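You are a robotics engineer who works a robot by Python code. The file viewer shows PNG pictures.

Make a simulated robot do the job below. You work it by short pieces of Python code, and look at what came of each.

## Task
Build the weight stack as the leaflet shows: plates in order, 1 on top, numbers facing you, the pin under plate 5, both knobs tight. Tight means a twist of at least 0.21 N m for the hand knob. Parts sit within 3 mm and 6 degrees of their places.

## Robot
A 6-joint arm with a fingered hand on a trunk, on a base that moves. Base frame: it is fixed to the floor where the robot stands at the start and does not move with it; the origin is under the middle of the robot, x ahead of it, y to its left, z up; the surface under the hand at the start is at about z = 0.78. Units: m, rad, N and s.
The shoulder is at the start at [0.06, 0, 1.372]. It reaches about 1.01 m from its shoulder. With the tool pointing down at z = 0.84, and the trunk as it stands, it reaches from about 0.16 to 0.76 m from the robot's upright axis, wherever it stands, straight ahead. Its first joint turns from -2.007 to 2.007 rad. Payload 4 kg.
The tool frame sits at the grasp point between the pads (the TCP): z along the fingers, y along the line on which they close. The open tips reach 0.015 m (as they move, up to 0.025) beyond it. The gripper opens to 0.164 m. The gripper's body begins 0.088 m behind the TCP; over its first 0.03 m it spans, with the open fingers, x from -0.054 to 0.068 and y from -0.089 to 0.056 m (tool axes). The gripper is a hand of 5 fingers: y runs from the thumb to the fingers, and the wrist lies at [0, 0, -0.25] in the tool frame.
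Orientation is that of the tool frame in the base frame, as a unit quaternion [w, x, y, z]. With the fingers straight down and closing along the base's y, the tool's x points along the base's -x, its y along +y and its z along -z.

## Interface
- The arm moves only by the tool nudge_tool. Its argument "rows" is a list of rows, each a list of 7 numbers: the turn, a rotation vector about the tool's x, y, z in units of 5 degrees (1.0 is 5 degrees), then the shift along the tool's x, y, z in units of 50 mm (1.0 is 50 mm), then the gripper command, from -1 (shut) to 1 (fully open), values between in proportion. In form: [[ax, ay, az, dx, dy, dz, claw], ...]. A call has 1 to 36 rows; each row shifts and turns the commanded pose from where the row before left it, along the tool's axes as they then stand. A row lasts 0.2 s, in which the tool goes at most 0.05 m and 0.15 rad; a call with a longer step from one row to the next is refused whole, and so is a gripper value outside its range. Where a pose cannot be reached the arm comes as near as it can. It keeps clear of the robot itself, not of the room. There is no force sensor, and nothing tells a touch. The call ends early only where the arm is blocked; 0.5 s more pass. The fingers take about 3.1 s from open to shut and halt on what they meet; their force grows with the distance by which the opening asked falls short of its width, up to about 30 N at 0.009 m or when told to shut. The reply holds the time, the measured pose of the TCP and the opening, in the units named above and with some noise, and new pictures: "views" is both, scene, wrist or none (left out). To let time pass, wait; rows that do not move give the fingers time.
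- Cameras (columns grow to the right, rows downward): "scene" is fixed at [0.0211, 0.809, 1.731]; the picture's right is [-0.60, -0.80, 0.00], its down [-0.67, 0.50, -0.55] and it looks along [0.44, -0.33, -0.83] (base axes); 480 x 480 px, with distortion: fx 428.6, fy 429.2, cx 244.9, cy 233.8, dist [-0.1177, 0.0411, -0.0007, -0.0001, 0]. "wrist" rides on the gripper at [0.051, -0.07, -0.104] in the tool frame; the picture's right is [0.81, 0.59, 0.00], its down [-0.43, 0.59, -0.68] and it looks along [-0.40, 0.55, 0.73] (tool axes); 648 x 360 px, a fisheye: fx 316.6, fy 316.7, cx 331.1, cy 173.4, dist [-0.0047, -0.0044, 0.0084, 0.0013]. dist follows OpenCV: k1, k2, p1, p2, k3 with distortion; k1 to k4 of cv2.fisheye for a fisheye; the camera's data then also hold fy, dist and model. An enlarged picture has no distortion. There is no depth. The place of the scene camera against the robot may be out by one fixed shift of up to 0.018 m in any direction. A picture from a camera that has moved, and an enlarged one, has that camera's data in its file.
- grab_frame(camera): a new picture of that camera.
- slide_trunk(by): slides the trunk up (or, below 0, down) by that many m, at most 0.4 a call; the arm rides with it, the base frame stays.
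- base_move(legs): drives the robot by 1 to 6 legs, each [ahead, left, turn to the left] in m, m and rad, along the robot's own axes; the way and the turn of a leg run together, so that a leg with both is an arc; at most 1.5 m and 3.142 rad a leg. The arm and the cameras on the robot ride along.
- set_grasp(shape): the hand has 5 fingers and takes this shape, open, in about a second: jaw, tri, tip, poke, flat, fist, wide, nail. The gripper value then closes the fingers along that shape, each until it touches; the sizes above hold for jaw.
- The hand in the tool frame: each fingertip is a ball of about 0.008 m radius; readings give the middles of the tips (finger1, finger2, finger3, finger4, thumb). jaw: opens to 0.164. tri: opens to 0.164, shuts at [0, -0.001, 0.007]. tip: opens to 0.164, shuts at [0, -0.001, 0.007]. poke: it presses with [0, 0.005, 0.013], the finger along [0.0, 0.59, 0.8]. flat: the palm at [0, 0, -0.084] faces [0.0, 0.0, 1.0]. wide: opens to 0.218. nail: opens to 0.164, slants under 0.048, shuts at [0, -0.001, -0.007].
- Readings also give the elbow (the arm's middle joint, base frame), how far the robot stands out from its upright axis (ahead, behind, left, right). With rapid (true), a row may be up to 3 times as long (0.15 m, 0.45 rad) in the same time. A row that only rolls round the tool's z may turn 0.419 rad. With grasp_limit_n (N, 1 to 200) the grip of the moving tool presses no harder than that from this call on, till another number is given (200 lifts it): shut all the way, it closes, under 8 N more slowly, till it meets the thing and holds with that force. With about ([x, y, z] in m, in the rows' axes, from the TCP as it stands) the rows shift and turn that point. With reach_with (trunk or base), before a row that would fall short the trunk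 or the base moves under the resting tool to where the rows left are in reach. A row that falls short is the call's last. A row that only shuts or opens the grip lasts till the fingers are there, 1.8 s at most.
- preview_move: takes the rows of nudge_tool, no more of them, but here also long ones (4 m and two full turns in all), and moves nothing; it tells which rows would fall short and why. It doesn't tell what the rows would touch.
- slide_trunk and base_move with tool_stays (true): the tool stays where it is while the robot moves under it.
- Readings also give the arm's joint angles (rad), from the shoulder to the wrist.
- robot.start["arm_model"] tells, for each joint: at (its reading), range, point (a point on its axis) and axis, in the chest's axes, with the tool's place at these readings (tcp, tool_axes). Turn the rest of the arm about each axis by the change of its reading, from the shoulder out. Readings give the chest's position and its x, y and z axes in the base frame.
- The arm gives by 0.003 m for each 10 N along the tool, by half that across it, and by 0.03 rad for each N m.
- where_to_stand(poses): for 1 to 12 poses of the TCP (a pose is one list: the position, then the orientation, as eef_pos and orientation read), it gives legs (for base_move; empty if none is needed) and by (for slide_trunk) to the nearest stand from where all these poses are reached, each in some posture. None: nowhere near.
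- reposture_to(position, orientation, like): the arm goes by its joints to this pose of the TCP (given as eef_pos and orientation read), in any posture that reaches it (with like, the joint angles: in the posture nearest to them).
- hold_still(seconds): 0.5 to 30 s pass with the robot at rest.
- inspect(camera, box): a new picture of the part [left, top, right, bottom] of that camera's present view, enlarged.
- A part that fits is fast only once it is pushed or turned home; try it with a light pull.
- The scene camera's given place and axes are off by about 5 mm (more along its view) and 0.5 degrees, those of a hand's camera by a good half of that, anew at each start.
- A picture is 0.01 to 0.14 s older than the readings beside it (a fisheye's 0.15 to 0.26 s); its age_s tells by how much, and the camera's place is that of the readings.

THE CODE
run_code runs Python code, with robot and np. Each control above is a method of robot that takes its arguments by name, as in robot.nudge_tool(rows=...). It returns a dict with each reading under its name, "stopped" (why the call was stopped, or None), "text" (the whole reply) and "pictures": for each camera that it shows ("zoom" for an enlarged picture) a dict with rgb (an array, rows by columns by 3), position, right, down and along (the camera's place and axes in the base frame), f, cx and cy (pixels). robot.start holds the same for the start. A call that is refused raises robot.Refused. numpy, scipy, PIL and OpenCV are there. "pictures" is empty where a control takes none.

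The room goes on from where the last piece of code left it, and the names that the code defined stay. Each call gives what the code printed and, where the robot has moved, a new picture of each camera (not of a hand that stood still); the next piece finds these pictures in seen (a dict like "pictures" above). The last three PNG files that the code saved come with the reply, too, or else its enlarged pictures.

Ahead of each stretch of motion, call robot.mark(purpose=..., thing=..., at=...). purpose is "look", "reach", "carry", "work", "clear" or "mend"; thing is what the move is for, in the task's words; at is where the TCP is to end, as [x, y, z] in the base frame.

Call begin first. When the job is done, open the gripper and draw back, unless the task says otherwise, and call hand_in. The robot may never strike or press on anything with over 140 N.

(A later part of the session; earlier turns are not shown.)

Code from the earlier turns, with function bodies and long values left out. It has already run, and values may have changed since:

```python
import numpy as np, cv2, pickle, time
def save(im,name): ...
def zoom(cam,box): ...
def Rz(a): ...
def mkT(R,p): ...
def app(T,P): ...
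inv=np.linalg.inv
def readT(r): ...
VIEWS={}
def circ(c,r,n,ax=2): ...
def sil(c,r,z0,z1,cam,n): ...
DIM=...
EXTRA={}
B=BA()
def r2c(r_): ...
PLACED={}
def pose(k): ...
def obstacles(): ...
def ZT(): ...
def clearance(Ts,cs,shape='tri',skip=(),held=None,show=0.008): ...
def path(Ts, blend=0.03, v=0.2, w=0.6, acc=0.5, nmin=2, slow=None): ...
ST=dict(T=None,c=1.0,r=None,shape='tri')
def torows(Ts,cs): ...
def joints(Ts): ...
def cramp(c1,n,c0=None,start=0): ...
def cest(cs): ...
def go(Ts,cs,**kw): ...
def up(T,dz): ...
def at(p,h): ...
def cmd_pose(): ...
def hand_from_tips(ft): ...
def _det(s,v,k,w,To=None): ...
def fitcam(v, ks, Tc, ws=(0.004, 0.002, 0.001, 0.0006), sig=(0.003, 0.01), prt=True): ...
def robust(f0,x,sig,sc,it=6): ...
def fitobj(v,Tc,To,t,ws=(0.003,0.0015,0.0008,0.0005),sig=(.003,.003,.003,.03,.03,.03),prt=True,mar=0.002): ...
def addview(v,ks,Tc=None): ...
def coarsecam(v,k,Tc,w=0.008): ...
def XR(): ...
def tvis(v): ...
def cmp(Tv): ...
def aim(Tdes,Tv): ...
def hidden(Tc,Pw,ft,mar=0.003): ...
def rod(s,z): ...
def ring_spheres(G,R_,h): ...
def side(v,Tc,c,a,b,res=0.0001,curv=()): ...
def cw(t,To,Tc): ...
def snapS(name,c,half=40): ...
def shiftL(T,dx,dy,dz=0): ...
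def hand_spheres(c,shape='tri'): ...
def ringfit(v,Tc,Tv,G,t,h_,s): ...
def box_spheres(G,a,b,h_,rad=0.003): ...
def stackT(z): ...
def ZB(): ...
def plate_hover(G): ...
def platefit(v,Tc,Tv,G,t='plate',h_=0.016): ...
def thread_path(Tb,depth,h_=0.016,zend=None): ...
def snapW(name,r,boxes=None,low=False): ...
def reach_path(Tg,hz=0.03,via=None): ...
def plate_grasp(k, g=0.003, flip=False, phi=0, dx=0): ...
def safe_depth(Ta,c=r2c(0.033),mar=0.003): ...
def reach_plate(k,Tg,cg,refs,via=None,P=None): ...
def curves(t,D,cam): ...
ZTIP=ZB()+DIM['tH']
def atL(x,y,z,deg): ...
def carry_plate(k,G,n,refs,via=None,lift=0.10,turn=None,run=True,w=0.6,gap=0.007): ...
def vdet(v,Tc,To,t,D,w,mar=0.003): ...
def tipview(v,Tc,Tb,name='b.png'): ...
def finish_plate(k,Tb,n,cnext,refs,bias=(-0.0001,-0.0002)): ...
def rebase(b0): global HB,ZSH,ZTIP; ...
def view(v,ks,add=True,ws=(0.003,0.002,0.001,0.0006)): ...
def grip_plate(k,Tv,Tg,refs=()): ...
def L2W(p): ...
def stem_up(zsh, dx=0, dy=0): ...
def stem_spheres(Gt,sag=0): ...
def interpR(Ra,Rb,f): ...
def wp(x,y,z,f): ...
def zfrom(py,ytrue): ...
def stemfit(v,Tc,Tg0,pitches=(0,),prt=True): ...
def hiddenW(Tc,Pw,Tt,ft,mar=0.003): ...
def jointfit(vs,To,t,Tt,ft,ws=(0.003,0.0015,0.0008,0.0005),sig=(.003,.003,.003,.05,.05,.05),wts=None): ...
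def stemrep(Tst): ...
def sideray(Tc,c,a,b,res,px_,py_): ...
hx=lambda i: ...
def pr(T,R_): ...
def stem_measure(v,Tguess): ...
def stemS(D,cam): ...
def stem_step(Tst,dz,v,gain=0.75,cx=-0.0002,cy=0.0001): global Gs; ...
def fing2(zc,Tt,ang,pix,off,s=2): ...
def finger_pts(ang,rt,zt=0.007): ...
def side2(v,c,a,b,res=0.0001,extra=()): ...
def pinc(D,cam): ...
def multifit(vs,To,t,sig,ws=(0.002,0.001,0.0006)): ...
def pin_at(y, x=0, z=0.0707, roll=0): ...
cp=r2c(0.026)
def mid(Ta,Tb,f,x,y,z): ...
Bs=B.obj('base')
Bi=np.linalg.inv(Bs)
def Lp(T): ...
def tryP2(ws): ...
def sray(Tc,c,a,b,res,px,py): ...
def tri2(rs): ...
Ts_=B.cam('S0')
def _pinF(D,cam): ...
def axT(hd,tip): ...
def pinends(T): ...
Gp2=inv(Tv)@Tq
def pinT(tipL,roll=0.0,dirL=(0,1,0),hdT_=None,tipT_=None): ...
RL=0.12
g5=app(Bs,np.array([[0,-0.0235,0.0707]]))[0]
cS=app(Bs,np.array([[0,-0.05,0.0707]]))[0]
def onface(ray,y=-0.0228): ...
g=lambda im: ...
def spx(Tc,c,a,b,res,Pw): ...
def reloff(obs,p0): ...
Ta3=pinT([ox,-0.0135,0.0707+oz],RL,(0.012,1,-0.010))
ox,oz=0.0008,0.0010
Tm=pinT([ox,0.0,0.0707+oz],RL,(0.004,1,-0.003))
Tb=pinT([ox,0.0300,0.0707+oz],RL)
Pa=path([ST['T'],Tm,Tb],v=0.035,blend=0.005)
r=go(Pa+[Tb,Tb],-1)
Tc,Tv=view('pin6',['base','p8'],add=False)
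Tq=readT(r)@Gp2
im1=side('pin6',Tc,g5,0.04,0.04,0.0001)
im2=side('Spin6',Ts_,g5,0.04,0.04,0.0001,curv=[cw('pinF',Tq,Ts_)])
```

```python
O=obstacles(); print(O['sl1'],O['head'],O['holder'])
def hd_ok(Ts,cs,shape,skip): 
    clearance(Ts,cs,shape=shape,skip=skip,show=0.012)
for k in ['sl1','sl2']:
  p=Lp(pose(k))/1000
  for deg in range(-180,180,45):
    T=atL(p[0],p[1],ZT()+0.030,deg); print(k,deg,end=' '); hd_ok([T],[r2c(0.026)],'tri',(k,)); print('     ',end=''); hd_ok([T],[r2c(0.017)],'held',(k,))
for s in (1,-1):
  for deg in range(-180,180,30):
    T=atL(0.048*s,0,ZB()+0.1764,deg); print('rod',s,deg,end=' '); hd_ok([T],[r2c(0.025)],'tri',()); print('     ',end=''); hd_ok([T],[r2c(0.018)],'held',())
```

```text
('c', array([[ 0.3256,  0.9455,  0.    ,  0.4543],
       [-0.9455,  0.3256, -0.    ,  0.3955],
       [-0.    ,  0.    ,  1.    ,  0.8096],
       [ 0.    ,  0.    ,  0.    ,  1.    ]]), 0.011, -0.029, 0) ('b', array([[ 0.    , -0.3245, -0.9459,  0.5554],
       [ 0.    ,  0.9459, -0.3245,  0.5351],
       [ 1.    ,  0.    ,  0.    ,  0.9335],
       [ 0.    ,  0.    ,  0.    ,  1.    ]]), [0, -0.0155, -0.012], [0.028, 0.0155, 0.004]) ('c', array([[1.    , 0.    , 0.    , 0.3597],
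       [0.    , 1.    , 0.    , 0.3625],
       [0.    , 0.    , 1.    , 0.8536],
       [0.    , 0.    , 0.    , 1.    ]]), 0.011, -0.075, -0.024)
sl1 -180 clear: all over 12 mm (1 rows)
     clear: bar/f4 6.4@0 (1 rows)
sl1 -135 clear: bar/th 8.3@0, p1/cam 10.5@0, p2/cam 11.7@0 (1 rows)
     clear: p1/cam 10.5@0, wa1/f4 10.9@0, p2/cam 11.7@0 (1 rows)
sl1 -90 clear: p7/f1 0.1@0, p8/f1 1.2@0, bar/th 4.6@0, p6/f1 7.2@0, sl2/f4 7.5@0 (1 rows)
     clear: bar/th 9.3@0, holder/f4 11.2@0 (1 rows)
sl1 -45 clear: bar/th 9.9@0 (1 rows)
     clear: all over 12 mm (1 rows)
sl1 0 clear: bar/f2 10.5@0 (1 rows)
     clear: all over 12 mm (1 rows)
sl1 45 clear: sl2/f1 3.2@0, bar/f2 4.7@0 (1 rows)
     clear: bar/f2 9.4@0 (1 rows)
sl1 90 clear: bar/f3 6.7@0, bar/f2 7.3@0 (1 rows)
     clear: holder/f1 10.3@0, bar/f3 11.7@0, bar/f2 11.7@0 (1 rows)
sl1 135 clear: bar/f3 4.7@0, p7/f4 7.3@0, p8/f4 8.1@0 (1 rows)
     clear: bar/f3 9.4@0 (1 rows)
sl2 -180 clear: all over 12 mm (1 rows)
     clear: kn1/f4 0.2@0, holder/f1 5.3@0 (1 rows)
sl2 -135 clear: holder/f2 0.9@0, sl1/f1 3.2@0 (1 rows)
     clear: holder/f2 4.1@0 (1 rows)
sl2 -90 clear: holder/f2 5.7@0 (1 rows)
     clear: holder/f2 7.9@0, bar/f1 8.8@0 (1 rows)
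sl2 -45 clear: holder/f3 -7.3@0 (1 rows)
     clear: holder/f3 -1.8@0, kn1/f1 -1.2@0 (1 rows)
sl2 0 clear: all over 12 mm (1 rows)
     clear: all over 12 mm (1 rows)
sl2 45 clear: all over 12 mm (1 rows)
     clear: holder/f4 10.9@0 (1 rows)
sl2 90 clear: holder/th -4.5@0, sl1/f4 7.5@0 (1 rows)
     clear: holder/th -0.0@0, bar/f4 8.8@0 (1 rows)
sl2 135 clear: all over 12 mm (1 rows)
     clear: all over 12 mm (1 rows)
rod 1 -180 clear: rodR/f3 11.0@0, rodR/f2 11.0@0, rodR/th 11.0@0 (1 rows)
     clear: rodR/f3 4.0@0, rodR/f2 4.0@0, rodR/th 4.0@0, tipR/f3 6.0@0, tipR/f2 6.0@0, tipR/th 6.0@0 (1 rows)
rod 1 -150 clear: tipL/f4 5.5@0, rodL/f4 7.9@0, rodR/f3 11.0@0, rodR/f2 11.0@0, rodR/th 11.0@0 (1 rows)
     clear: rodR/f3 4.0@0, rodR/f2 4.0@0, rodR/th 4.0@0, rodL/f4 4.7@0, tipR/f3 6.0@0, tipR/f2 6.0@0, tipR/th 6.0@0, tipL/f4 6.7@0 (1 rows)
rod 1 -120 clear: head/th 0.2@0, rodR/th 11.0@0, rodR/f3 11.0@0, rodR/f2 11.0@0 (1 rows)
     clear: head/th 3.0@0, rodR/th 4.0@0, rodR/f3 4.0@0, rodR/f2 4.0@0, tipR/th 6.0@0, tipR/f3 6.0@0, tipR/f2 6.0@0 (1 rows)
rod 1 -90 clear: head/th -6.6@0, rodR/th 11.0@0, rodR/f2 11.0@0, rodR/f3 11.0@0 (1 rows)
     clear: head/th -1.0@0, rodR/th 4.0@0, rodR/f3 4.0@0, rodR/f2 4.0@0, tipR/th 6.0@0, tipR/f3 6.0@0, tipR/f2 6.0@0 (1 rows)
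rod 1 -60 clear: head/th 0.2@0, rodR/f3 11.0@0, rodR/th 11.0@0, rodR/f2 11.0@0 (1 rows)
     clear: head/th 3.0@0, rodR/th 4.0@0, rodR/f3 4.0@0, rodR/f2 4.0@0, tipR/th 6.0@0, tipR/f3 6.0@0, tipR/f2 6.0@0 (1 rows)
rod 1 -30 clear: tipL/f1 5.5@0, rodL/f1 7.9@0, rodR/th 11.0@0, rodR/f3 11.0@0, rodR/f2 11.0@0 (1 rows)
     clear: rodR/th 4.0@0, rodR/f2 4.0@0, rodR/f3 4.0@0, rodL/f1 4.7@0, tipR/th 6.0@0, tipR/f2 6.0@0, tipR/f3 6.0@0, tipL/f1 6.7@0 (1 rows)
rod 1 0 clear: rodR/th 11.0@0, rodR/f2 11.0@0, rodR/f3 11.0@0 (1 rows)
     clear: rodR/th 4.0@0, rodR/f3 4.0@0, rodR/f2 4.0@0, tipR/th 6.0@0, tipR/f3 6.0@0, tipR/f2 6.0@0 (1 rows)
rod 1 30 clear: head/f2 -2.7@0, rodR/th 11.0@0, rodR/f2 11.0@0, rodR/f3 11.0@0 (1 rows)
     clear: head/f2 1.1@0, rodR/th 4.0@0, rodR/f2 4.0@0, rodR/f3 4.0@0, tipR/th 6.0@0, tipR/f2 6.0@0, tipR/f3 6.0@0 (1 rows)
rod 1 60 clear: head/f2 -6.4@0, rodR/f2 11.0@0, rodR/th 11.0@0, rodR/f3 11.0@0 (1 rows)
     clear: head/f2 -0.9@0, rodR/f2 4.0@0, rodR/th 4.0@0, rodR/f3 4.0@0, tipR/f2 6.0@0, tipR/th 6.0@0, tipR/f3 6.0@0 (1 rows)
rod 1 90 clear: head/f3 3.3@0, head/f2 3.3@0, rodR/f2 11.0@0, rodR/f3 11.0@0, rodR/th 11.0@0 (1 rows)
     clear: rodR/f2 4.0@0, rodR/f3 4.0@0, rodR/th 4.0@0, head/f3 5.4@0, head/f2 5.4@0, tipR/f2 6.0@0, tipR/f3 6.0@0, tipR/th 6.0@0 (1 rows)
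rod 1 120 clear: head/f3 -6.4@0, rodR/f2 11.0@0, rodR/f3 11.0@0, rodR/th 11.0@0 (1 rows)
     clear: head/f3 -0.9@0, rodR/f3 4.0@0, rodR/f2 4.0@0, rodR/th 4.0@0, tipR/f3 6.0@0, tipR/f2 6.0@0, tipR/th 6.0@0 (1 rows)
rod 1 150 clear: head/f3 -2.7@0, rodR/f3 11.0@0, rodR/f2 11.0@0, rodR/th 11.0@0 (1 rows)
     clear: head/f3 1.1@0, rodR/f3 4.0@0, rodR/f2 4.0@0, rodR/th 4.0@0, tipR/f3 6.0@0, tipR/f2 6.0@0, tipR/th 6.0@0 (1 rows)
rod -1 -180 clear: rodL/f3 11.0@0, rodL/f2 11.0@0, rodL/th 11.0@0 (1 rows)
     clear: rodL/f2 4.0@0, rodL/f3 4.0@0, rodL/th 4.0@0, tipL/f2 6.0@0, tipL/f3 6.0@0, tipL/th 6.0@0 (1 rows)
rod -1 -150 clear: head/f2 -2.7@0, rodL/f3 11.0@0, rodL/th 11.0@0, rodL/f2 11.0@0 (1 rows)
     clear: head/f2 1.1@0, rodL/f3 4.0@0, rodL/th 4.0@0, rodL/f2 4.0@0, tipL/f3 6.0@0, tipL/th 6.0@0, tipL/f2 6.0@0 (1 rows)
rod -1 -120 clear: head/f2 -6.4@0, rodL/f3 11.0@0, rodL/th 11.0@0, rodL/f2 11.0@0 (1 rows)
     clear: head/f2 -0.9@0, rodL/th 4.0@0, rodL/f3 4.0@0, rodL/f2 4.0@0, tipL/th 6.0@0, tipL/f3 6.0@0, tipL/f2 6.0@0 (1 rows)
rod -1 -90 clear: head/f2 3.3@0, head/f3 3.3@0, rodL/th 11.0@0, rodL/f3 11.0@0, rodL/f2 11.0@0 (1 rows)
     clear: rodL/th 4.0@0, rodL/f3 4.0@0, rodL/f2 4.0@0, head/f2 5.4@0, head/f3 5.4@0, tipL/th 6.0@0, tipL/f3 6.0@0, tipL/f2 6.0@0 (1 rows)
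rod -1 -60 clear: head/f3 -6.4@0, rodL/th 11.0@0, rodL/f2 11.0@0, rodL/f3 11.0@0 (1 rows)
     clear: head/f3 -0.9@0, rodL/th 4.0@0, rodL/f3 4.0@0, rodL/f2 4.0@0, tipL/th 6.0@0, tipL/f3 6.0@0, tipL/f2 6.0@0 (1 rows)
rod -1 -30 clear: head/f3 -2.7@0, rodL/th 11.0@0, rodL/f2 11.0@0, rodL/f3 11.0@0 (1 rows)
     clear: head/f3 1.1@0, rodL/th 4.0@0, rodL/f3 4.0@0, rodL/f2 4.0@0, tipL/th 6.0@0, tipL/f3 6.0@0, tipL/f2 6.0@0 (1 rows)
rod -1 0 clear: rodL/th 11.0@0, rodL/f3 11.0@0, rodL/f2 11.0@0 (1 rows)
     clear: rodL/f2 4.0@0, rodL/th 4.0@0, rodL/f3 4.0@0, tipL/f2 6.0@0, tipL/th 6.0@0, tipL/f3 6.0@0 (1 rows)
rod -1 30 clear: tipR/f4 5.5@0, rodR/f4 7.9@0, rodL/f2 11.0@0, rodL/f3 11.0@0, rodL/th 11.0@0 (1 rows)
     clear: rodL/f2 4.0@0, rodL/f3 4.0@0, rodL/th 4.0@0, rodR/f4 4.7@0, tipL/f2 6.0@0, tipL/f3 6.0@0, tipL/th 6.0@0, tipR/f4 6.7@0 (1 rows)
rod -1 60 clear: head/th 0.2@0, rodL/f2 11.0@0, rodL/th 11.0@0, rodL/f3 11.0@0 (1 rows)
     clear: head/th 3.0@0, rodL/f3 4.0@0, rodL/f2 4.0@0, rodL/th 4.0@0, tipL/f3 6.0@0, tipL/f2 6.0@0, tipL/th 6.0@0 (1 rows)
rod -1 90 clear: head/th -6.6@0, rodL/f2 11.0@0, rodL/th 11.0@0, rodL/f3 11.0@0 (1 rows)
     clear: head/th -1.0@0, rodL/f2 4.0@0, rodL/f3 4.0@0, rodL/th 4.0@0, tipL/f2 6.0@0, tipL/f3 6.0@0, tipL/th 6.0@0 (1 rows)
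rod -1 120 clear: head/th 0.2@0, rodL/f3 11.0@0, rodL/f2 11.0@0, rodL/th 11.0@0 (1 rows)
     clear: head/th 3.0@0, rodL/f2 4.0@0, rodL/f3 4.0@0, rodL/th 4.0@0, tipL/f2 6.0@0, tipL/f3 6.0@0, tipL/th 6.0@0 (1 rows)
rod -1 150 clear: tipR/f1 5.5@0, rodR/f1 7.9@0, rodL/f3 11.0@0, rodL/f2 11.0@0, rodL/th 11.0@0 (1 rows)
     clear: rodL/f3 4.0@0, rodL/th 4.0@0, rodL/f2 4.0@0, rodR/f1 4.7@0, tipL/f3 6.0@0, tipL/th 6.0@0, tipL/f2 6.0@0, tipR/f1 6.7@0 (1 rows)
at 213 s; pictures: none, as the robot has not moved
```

```python
if '_obst0' not in globals(): _obst0=obstacles
def obstacles():
    O=_obst0(); O['pinhead']=('c',PLACED['pin'],0.011,-0.022,0.0); return O
T0=ST['T'].copy()
Trel=shiftL(T0,0,-0.0022,0)
Tbk=shiftL(T0,0,-0.036,0.003)
p=Lp(pose('sl1'))/1000
Tsg=atL(p[0],p[1],ZT()+0.030,0); Tsh=up(Tsg,0.028)
T90=atL(p[0],p[1],ZT()+0.058,90)
def swing(f,x,y,z):
    T=mid(Tbk,T90,f,x,y,ZB()+z); return T@mkT(Rz(np.pi/2*f*SG),np.zeros(3))
SG=1
print(np.abs(swing(1,p[0],p[1],0.05)[:3,:3]-Tsh[:3,:3]).max())
W=[Trel,Tbk,swing(0.25,-0.005,-0.112,0.095),swing(0.5,0.030,-0.140,0.110),swing(0.78,0.075,-0.148,0.095),up(Tsh,0.012),Tsh]
Ps=path(W,blend=0.025,v=0.16,w=0.65)
print(len(Ps)); print(joints(Ps))
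clearance(Ps,[cp]*len(Ps),shape='tri',skip=('sl1',),show=0.02)
```

```text
3.6648290702159793e-16
29
q min [-0.75  0.03  2.1  -2.65  0.75 -0.18] max [-0.15  0.54  2.51 -0.    1.39  0.15] end [-0.15  0.2   2.1  -0.    0.84  0.15] err 0.0000 step 0.11
[[-0.5135  0.5423  2.4597 -2.6481  1.3714 -0.1844]
 [-0.5623  0.5114  2.5127 -2.587   1.3869 -0.1551]
 [-0.6112  0.4717  2.5126 -2.4758  1.3271 -0.087 ]
 [-0.6531  0.4294  2.508  -2.3678  1.2617 -0.0292]
 [-0.6877  0.3857  2.5007 -2.2631  1.195   0.0178]
 [-0.7152  0.3414  2.4912 -2.1608  1.1288  0.055 ]
 [-0.7356  0.2971  2.48   -2.0597  1.0643  0.0834]
 [-0.7493  0.2535  2.4677 -1.9591  1.0024  0.104 ]
 [-0.754   0.2184  2.4544 -1.8555  0.959   0.1212]
 [-0.7516  0.1865  2.4408 -1.7509  0.9241  0.1339]
 [-0.7436  0.1542  2.4272 -1.6463  0.8903  0.1409]
 [-0.7302  0.1218  2.414  -1.5412  0.8578  0.1426]
 [-0.7117  0.0895  2.4015 -1.435   0.8266  0.139 ]
 [-0.6882  0.0574  2.3899 -1.3271  0.7968  0.1302]
 [-0.6608  0.0318  2.3764 -1.218   0.773   0.1192]
 [-0.6323  0.0309  2.3512 -1.1133  0.7683  0.1179]
 [-0.5999  0.0308  2.3268 -1.0094  0.7644  0.1148]
 [-0.5637  0.0307  2.3041 -0.9057  0.7606  0.1093]
 [-0.5241  0.0307  2.2832 -0.8019  0.7572  0.1014]
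 [-0.4815  0.0309  2.2643 -0.6979  0.7545  0.0913]
 [-0.4361  0.0315  2.2477 -0.5937  0.7526  0.0791]
 [-0.3886  0.0335  2.2326 -0.4897  0.7526  0.066 ]
 [-0.349   0.0556  2.206  -0.3996  0.7699  0.0733]
 [-0.31    0.0824  2.1781 -0.3148  0.7908  0.0866]
 [-0.2695  0.1088  2.1525 -0.232   0.811   0.1008]
 [-0.2277  0.1349  2.1294 -0.151   0.8306  0.116 ]
 [-0.185   0.1607  2.109  -0.0717  0.8493  0.1323]
 [-0.1497  0.187   2.097  -0.0081  0.8559  0.1466]
 [-0.1457  0.2048  2.1019 -0.0009  0.8357  0.1482]]
clear: pinhead/f3 4.8@0, pinhead/f2 7.3@0, pinhead/th 10.5@0, holder/f1 12.5@13, bar/f3 14.6@1, p3/th 17.1@0, bar/palm 17.2@0, p4/th 17.3@0, sup1/f2 18.7@0, sl2/f1 18.9@16, p6/f2 19.8@0, sl2/wrist 19.8@0 (29 rows)
at 213 s; pictures: none, as the robot has not moved
```

```python
robot.mark(purpose='clear',thing='pin',at=[float(x) for x in Tbk[:3,3]])
r=go([Trel,Trel]+Ps[:2],[-1,cp,cp,cp]) if False else None
rows_T=[Trel,Trel]+Ps
rows_c=[-1,cp]+[cp]*len(Ps)
robot.mark(purpose='reach',thing='green sleeve',at=[float(x) for x in Tsh[:3,3]])
r=go(rows_T+[Tsh,Tsh],rows_c+[cp,cp],grasp_limit_n=15)
print(r['fingertips'])
snapW('sl1a',r)
snapS('Spin7',cS,35)
save(g(side('Spin7',Ts_,g5,0.04,0.04,0.0001,curv=[cw('pinF',PLACED['pin'],Ts_)])),'a.png')
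```

```text
t 220.5 pos [0.4554, 0.3966, 0.8376] off(tool) mm [0.7 1.3 0.1] mrad [ 3. -2. -5.] w 0.0358 stopped None
[[0.112, -0.036, -0.0101], [0.0159, 0.021, 0.0066], [-0.0149, 0.0211, 0.0069], [-0.1129, -0.0367, -0.0103], [-0.0001, -0.0259, 0.0059]]
at 221 s; pictures: scene, wrist, a.png
```

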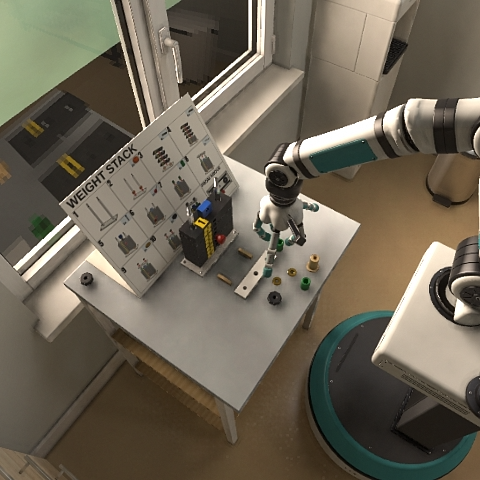

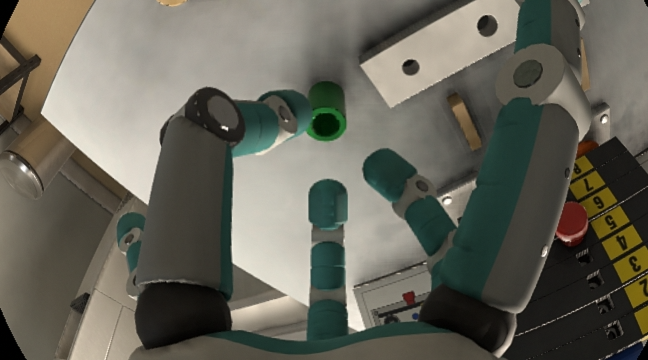

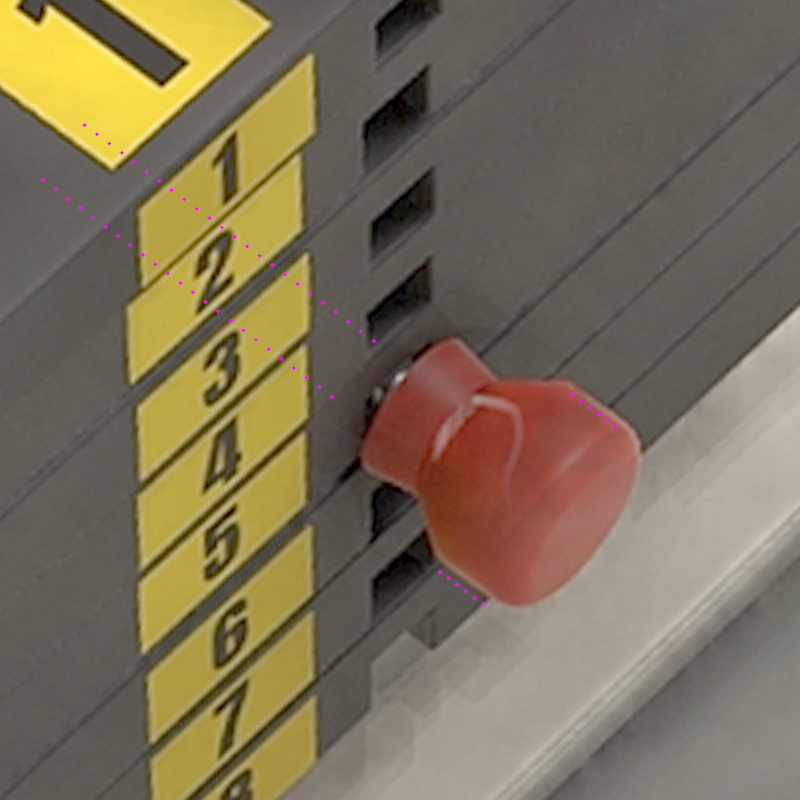

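```python
Tc,Tv=view('sl1a',['sl1','bar','base'],add=False)
z1=zoom('wrist',(545,190,605,250)); print(z1.keys() if hasattr(z1,'keys') else type(z1))
z2=zoom('wrist',(520,170,640,290))
VIEWS['sl1a']['pics']+= [z1,z2]
def _pinC(D,cam):
    return sil(np.zeros(3),0.011,-0.0085,-0.002,cam,6)+sil(np.zeros(3),0.0078,-0.0215,-0.0175,cam,5)+[circ(np.array([0,0,-0.0222]),0.0078,36),circ(np.array([0,0,-0.0015]),0.011,36)]
EXTRA['pinC']=_pinC
cH=app(Bs,np.array([[0,-0.033,0.0705]]))[0]
Tpn=PLACED['pin']
im1=side('sl1a',Tc,cH,0.025,0.025,0.0000625,curv=[cw('pinC',Tpn,Tc)]); im2=side('Spin7',Ts_,cH,0.025,0.025,0.0000625,curv=[cw('pinC',Tpn,Ts_)])
save(np.hstack([g(im1),g(im2)]),'a.png'); print(app(Bi,pinends(Tpn))*1000, Lp(Tc))
```

```text
cam fit sl1a [-0.3  0.2 -0.3  0.6 -0.6 -0.1] n 81 med 0.13
seen-cmd (tool) mm [-0.2  2.3 -0.4] mrad [ 4.8 -1.  -2.9] | read-cmd [0.7 1.3 0.1] [ 3. -2. -5.]
dict_keys(['position', 'right', 'down', 'along', 'f', 'cx', 'cy', 'age_s', 'rgb'])
[[  0.  -45.8  70. ]
 [  0.   28.5  70. ]] [  44.1432 -215.961   157.7336]
at 221 s; pictures: a.png
```

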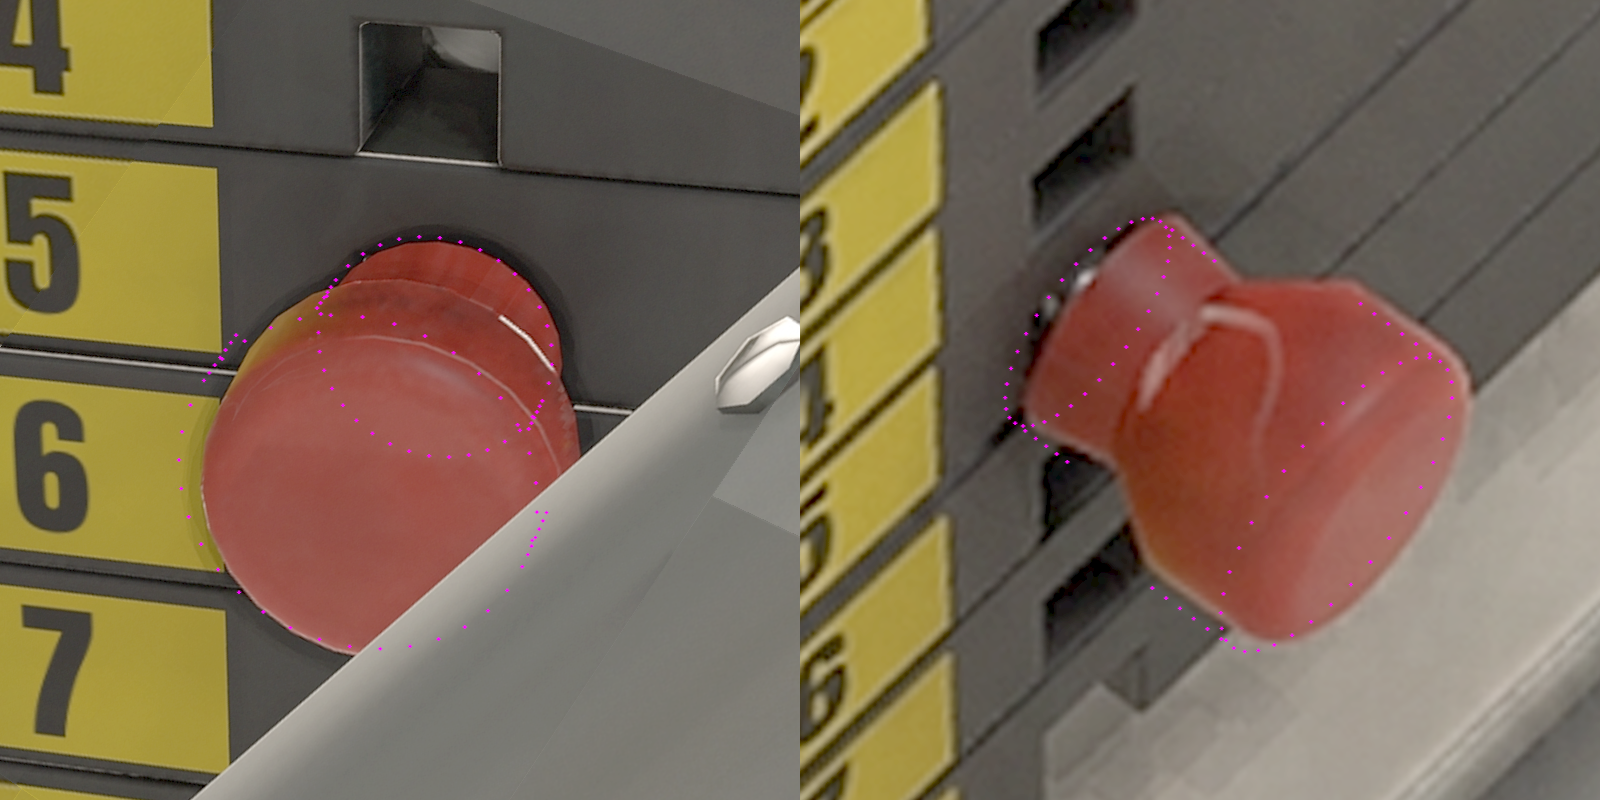

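```python
g4,e=tri2([sray(Tc,cH,.025,.025,.0000625,429,93),sray(Ts_,cH,.025,.025,.0000625,283,152)]); print('groove4',app(Bi,g4[None])*1000,e)
def _pinO(D,cam):
    c1=circ(np.array([0,0,-0.0218]),0.0076,48); c2=circ(np.array([0,0,-0.0015]),0.011,48)
    v=cam[:2]/np.linalg.norm(cam[:2])
    m1=(c1[0][:,:2]@v)>0.001; m2=(c2[0][:,:2]@v)<-0.001
    return sil(np.zeros(3),0.011,-0.0085,-0.002,cam,6)+sil(np.zeros(3),0.0076,-0.0213,-0.0175,cam,5)+[(c1[0][m1],c1[1][m1]),(c2[0][m2],c2[1][m2])]
EXTRA['pinO']=_pinO
Tq=jointfit([('sl1a',Tc),('Spin7',Ts_)],shiftL(Tpn,0.001,-0.0006,0),'pinO',Tv,r['fingertips'],ws=(0.001,0.0007,0.0005),sig=(0.002,0.002,0.002,0.03,0.03,0.001))
print(app(Bi,app(Tq,np.array([[0,0,0],[0,0,-0.0223],[0,0,-0.0743]])))*1000)
im1=side('sl1a',Tc,cH,0.025,0.025,0.0000625,curv=[cw('pinO',Tq,Tc)]); im2=side('Spin7',Ts_,cH,0.025,0.025,0.0000625,curv=[cw('pinO',Tq,Ts_)])
save(np.hstack([g(im1),g(im2)]),'a.png')
```

```text
groove4 [[ -0.0259 -23.2538  87.7347]] [np.float64(0.5346719816153065), np.float64(0.5346719816153727)]
joint [ 0.2 -0.5  0.1 32.9  4.8 -0. ] +- [ 1.1  1.3  0.7 15.2 13.5  1. ] [(0, nan), (67, 0.14)]
[[  0.9    -46.5433  70.5282]
 [  0.8462 -24.2556  69.7887]
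 [  0.721   27.7156  68.0641]]
at 221 s; pictures: a.png
```

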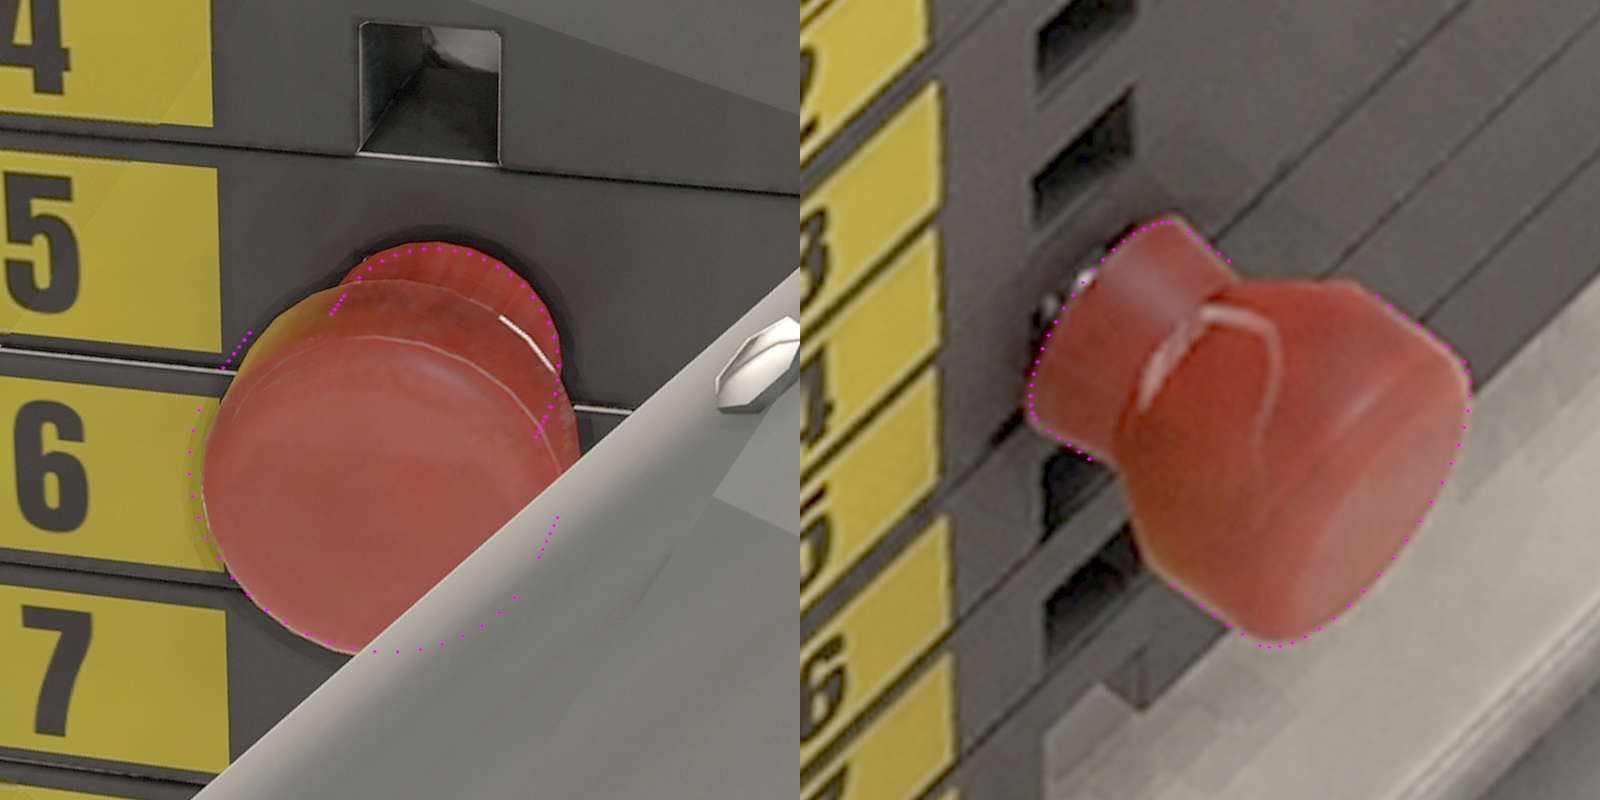

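```python
PLACED['pin']=Tq
So=fitobj('sl1a',Tc,pose('sl1'),'sleeve',sig=(0.002,0.002,0.0005,0.003,0.003,0.001))
o=(inv(Tv)@So)[:3,3]; print('sleeve top in tool',o*1000)
Tg=Tsg@mkT(np.eye(3),np.array([o[0]*0.8,o[1]*0.8,0]))
Pd=path([ST['T'],Tg],v=0.08)
robot.mark(purpose='reach',thing='green sleeve',at=[float(x) for x in Tg[:3,3]])
r=go(Pd+[Tg],[cp]*(len(Pd)-1)+[r2c(0.023),-1],grasp_limit_n=15)
print(r['fingertips'])
snapW('sl1b',r)
Tc,Tv=view('sl1b',['bar','base'],add=False)
So2=fitobj('sl1b',Tc,So,'sleeve',sig=(0.002,0.002,0.001,0.03,0.03,0.001))
Gs=inv(Tv)@So2; print(Gs)
save(side('sl1b',Tc,So[:3,3]-np.array([0,0,0.012]),0.04,0.04,0.0001,curv=[cw('sleeve',So2,Tc)]),'a.png')
```

```text
obj fit sleeve [-0.2  0.  -0.1 -0.2  0.1  0. ] +- [0.2 0.3 0.5 3.  3.  1. ] n 37 med 0.22
sleeve top in tool [ 0.418  -2.1845 28.627 ]
t 223.2 pos [0.4539, 0.3947, 0.8085] off(tool) mm [-1.   1.1  1.2] mrad [ 3. -2. -5.] w 0.0179 stopped None
[[0.1019, -0.033, -0.0012], [0.0102, 0.0124, 0.0057], [-0.0095, 0.012, 0.0065], [-0.101, -0.0338, -0.0014], [0.0003, -0.016, 0.006]]
cam fit sl1b [ 0.8 -1.5 -1.   0.1  0.1  0.3] n 26 med 0.08
seen-cmd (tool) mm [-0.6  1.6 -0.3] mrad [ 4.4 -2.1 -5.3] | read-cmd [-1.   1.1  1.2] [ 3. -2. -5.]
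obj fit sleeve [ 0.4  1.   0.5 -3.2 17.6  0. ] +- [ 0.4  0.5  0.7 16.3 16.5  1. ] n 50 med 0.17
[[-0.9998 -0.0041 -0.0198 -0.    ]
 [-0.0041  1.     -0.001   0.0011]
 [ 0.0198 -0.0009 -0.9998  0.0001]
 [ 0.      0.      0.      1.    ]]
at 223 s; pictures: scene, wrist, a.png
```

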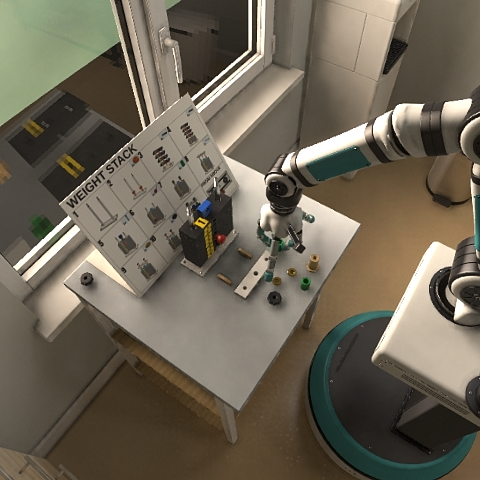

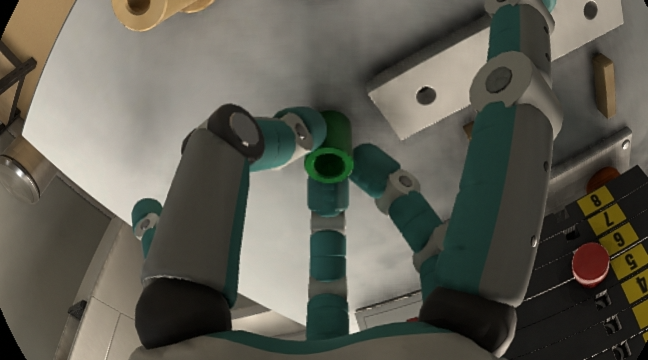

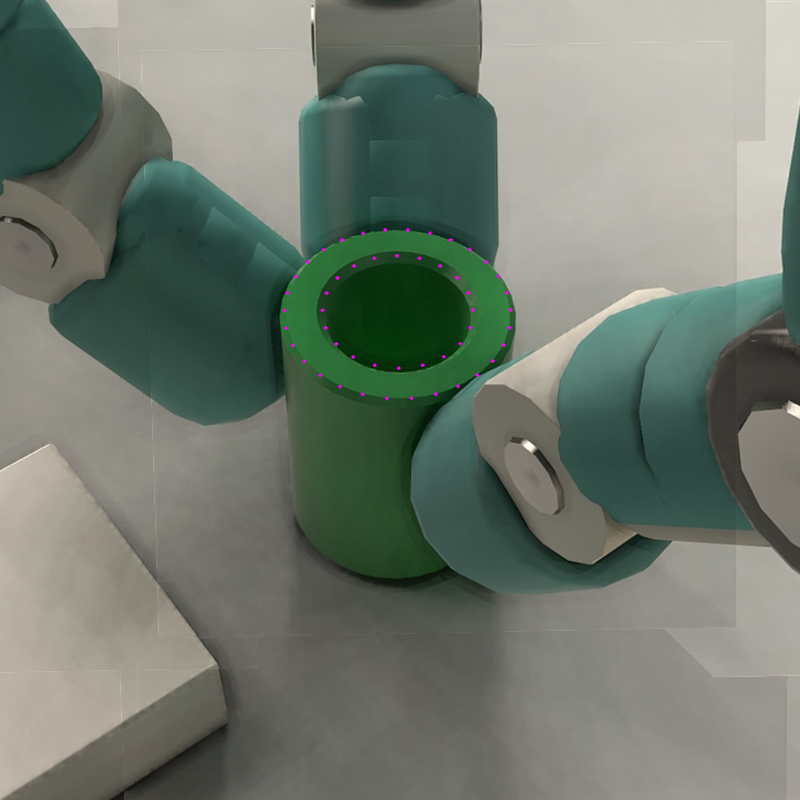

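```python
Tov=atL(0.048,-0.0011,ZTIP+0.037,0)
robot.mark(purpose='carry',thing='green sleeve',at=[float(x) for x in atL(0.048,-0.0011,ZB()+0.1764,0)[:3,3]])
PLACED['sl1']=mkT(np.eye(3),rod(1,ZB()+0.1764)) if np.shape(rod(1,1.0))==(3,) else None
print(PLACED['sl1'],Lp(PLACED['sl1']))
r=robot.slide_trunk(by=0.19); print(r['stopped'],r['chest position'],r['eef_pos'])
ST['r']=r; ST['T'],_=cmd_pose(); print(Lp(ST['T']),_)
Pc=path([ST['T'],atL(0.085,-0.10,ZTIP+0.045,0),atL(0.050,-0.006,ZTIP+0.048,0),Tov],blend=0.03,v=0.18)
joints(Pc); 
print([Lp(T).round(0) for T in Pc])
clearance(Pc,[r2c(0.017)]*len(Pc),shape='held',skip=('sl1',),show=0.02)
```

```text
Traceback (most recent call last):
  File "code127", line 4, in <module>
    print(PLACED['sl1'],Lp(PLACED['sl1']))
                        ~~^^^^^^^^^^^^^^^
  File "code94", line 3, in Lp
    def Lp(T): return (Bi@T)[:3,3]*1000
                       ~~^~
ValueError: matmul: Input operand 1 does not have enough dimensions (has 0, gufunc core with signature (n?,k),(k,m?)->(n?,m?) requires 1)
at 223 s; pictures: none, as the robot has not moved
```

```python
print(rod(1,1.0))
def stL(x,y,z): return Bs@mkT(np.eye(3),np.array([x,y,z]))
PLACED['sl1']=stL(0.048,0,0.1764)
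r=robot.slide_trunk(by=0.19); print(r['stopped'],r['chest position'],r['eef_pos'])
ST['r']=r; ST['T'],_=cmd_pose(); print(Lp(ST['T']),_)
Pc=path([ST['T'],atL(0.085,-0.10,ZTIP+0.045,0),atL(0.050,-0.006,ZTIP+0.048,0),Tov],blend=0.03,v=0.18)
joints(Pc); 
print([Lp(T).round(0) for T in Pc])
clearance(Pc,[r2c(0.017)]*len(Pc),shape='held',skip=('sl1',),show=0.02)
```

```text
[[ 0.3245  0.9459  0.      0.5747]
 [-0.9459  0.3245  0.      0.491 ]
 [ 0.      0.      1.      1.    ]
 [ 0.      0.      0.      1.    ]]
None [0.0118, 0.18, 1.1815] [0.4546, 0.3967, 0.9983]
[  99.3268 -145.6023  212.4085] 0.0014654071100175248
q min [-0.2   0.25  1.55 -0.    0.8   0.14] max [-0.14  0.54  2.09  0.01  1.05  0.2 ] end [-0.2   0.54  1.55 -0.    1.05  0.2 ] err 0.0000 step 0.13
[array([  97., -139.,  221.]), array([  91., -120.,  243.]), array([ 84., -97., 265.]), array([ 72., -65., 267.]), array([ 60., -32., 268.]), array([ 50.,  -7., 265.]), array([ 48.,  -1., 258.])]
clear: all over 20 mm (7 rows)
at 226 s; pictures: scene, wrist
```

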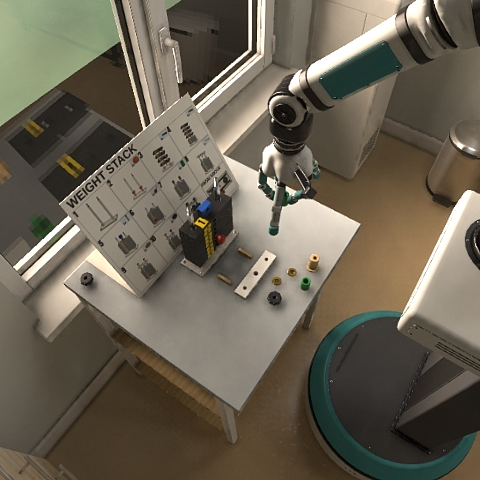

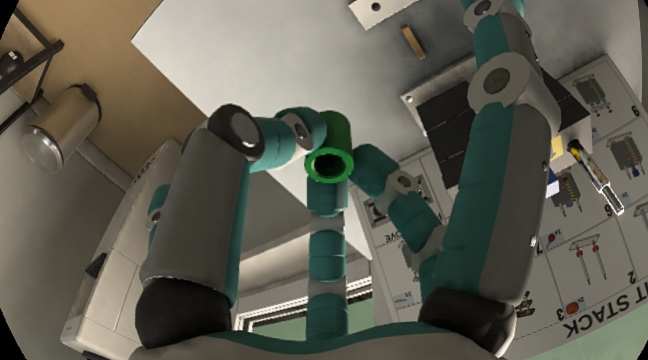

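```python
r=go(Pc+[Tov,Tov],-1)
snapW('sl1c',r)
def _slS(D,cam):
    c1=circ(np.zeros(3),0.0104,36); c2=circ(np.zeros(3),0.0071,28); c3=circ(np.array([0,0,-0.0293]),0.0108,48)
    v=cam[:2]/np.linalg.norm(cam[:2]); m=(c3[0][:,:2]@v)>0.002
    return sil(np.zeros(3),0.0108,-0.028,-0.002,cam,14)+[c1,c2,(c3[0][m],c3[1][m])]
EXTRA['slS']=_slS
def rodtip_meas(v,Tc,s):
    To=fitobj(v,Tc,rod(s,ZTIP),'rodtop',sig=(0.002,0.002,0.001,0.003,0.003,0.001))
    return To
def sleevecheck(v,s,G):
    Tc,Tv=view(v,['base','p1','rods'] if 'rods' in B.q else ['base','p1'],add=False) if False else view(v,['base','p1'],add=False)
    c=rod(s,ZTIP+0.012)[:3,3]
    snapS('S'+v,c,32)
    So=jointfit([(v,Tc),('S'+v,Ts_)],Tv@G,'slS',Tv,VIEWS[v]['r']['fingertips'],ws=(0.002,0.001,0.0006),sig=(0.002,0.002,0.001,0.03,0.03,0.001))
    print('top/bottom',app(Bi,app(So,np.array([[0,0,0],[0,0,-0.030]])))*1000)
    im1=side(v,Tc,c,0.03,0.04,0.0001,curv=[cw('slS',So,Tc),cw('rodtop',rod(s,ZTIP),Tc)]); im2=side('S'+v,Ts_,c,0.03,0.04,0.0001,curv=[cw('slS',So,Ts_),cw('rodtop',rod(s,ZTIP),Ts_)])
    save(np.hstack([im1,im2]),'a.png'); return Tc,Tv,So
Tc,Tv,So=sleevecheck('sl1c',1,Gs)
```

```text
t 228.0 pos [0.5736, 0.4926, 1.0455] off(tool) mm [ 1.9  0.6 -0.1] mrad [-3. -5.  4.] w 0.0176 stopped None
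cam fit sl1c [-0.6 -2.6 -0.3 -2.5  1.2  2.4] n 107 med 0.19
seen-cmd (tool) mm [ 1.8 -0.9  0.2] mrad [-3.7 -4.6  5.1] | read-cmd [ 1.9  0.6 -0.1] [-3. -5.  4.]
joint [ -1.   -0.7   1.3   0.4 -17.4   0. ] +- [0.2 0.2 0.3 6.1 4.7 1. ] [(89, 0.13), (58, 0.4)]
top/bottom [[ 45.2479  -1.6509 259.3624]
 [ 45.318   -1.4999 229.3629]]
at 228 s; pictures: scene, wrist, a.png
```

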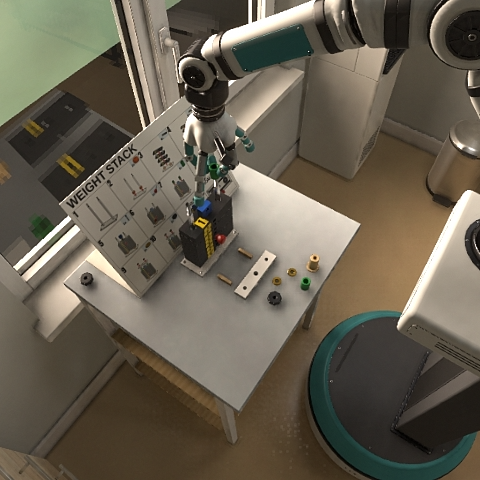

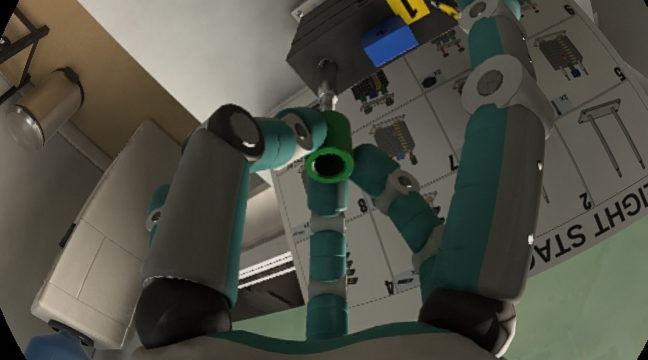

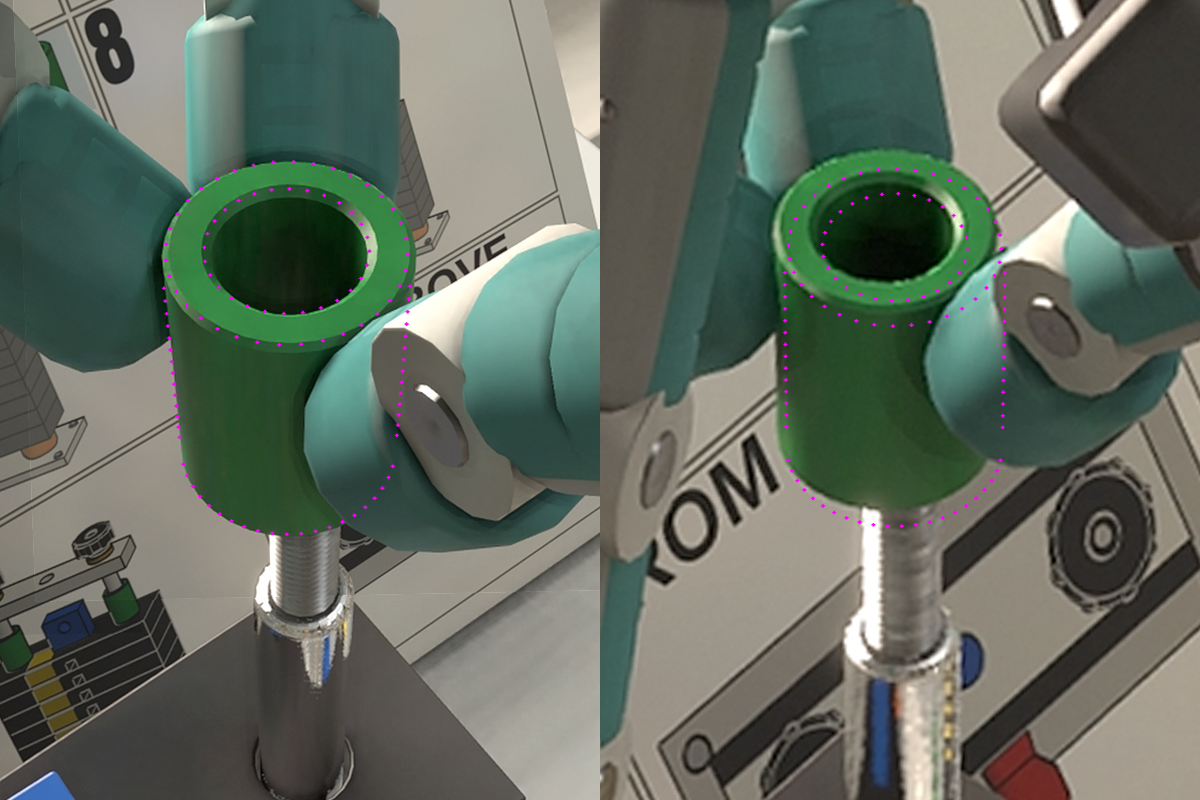

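```python
def onz(ray,z):
    o=app(Bi,ray[0][None])[0]; u=Bi[:3,:3]@ray[1]; return (o+u*(z-o[2])/u[2])*1000
c=rod(1,ZTIP+0.012)[:3,3]
for T_,a,b in ((Tc,(289,252),(304,599)),(Ts_,(287,226),(301,641))):
    A=onz(sray(T_,c,.03,.04,.0001,*a),0.2583); Bq=onz(sray(T_,c,.03,.04,.0001,*b),0.1973); print(A,Bq,A-Bq)
print(Lp(readT(r)@Gs), Lp(Tv@Gs))
```

```text
[ 45.7787  -1.3349 258.3   ] [ 46.8457  -2.2794 197.3   ] [-1.067   0.9445 61.    ]
[ 47.584   1.322 258.3  ] [ 47.2534  -0.775  197.3   ] [ 0.3306  2.097  61.    ]
[ 46.1855   0.5763 258.3604] [ 46.2821  -0.9323 258.0353]
at 228 s; pictures: none, as the robot has not moved
```

```python
T1=shiftL(ST['T'],0.0013,-0.0004,-0.008)
Tsh_=shiftL(T1,0,0,-0.019)   # sleeve bottom 4 mm over the shoulder
Tdn=T1.copy(); Tdn[2,3]=ZB()+0.1764+0.0002
Tsh2=shiftL(Tsh_,0,0,-0.010)
Pd=path([ST['T'],T1,Tsh_],v=0.07,blend=0.003)[:-1]+[Tsh_,shiftL(Tsh_,0,0,-0.005),Tsh2]+path([Tsh2,Tdn],v=0.07)
print([round(Lp(T)[2]) for T in Pd])
r=go(Pd+[Tdn,Tdn],-1)
snapW('sl1d',r)
Tc,Tv=view('sl1d',['base','p1'],add=False)
c=rod(1,ZB()+0.17)[:3,3]; snapS('Ssl1d',c,32)
So=PLACED['sl1']
save(np.hstack([side('sl1d',Tc,c,0.03,0.045,0.0001,curv=[cw('slS',So,Tc)]),side('Ssl1d',Ts_,c,0.03,0.045,0.0001,curv=[cw('slS',So,Ts_)])]),'a.png')
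```

```text
[251, 239, 231, 226, 221, 212, 199, 186, 177]
t 230.2 pos [0.5745, 0.4886, 0.9637] off(tool) mm [-0.9  0.5 -0. ] mrad [-5. -7.  4.] w 0.0176 stopped None
cam fit sl1d [ 1.2 -1.9  1.4 -4.8  0.5  0. ] n 53 med 0.14
seen-cmd (tool) mm [-0.4  2.3  1.5] mrad [-5.  -8.9  3.8] | read-cmd [-0.9  0.5 -0. ] [-5. -7.  4.]
at 230 s; pictures: scene, wrist, a.png
```

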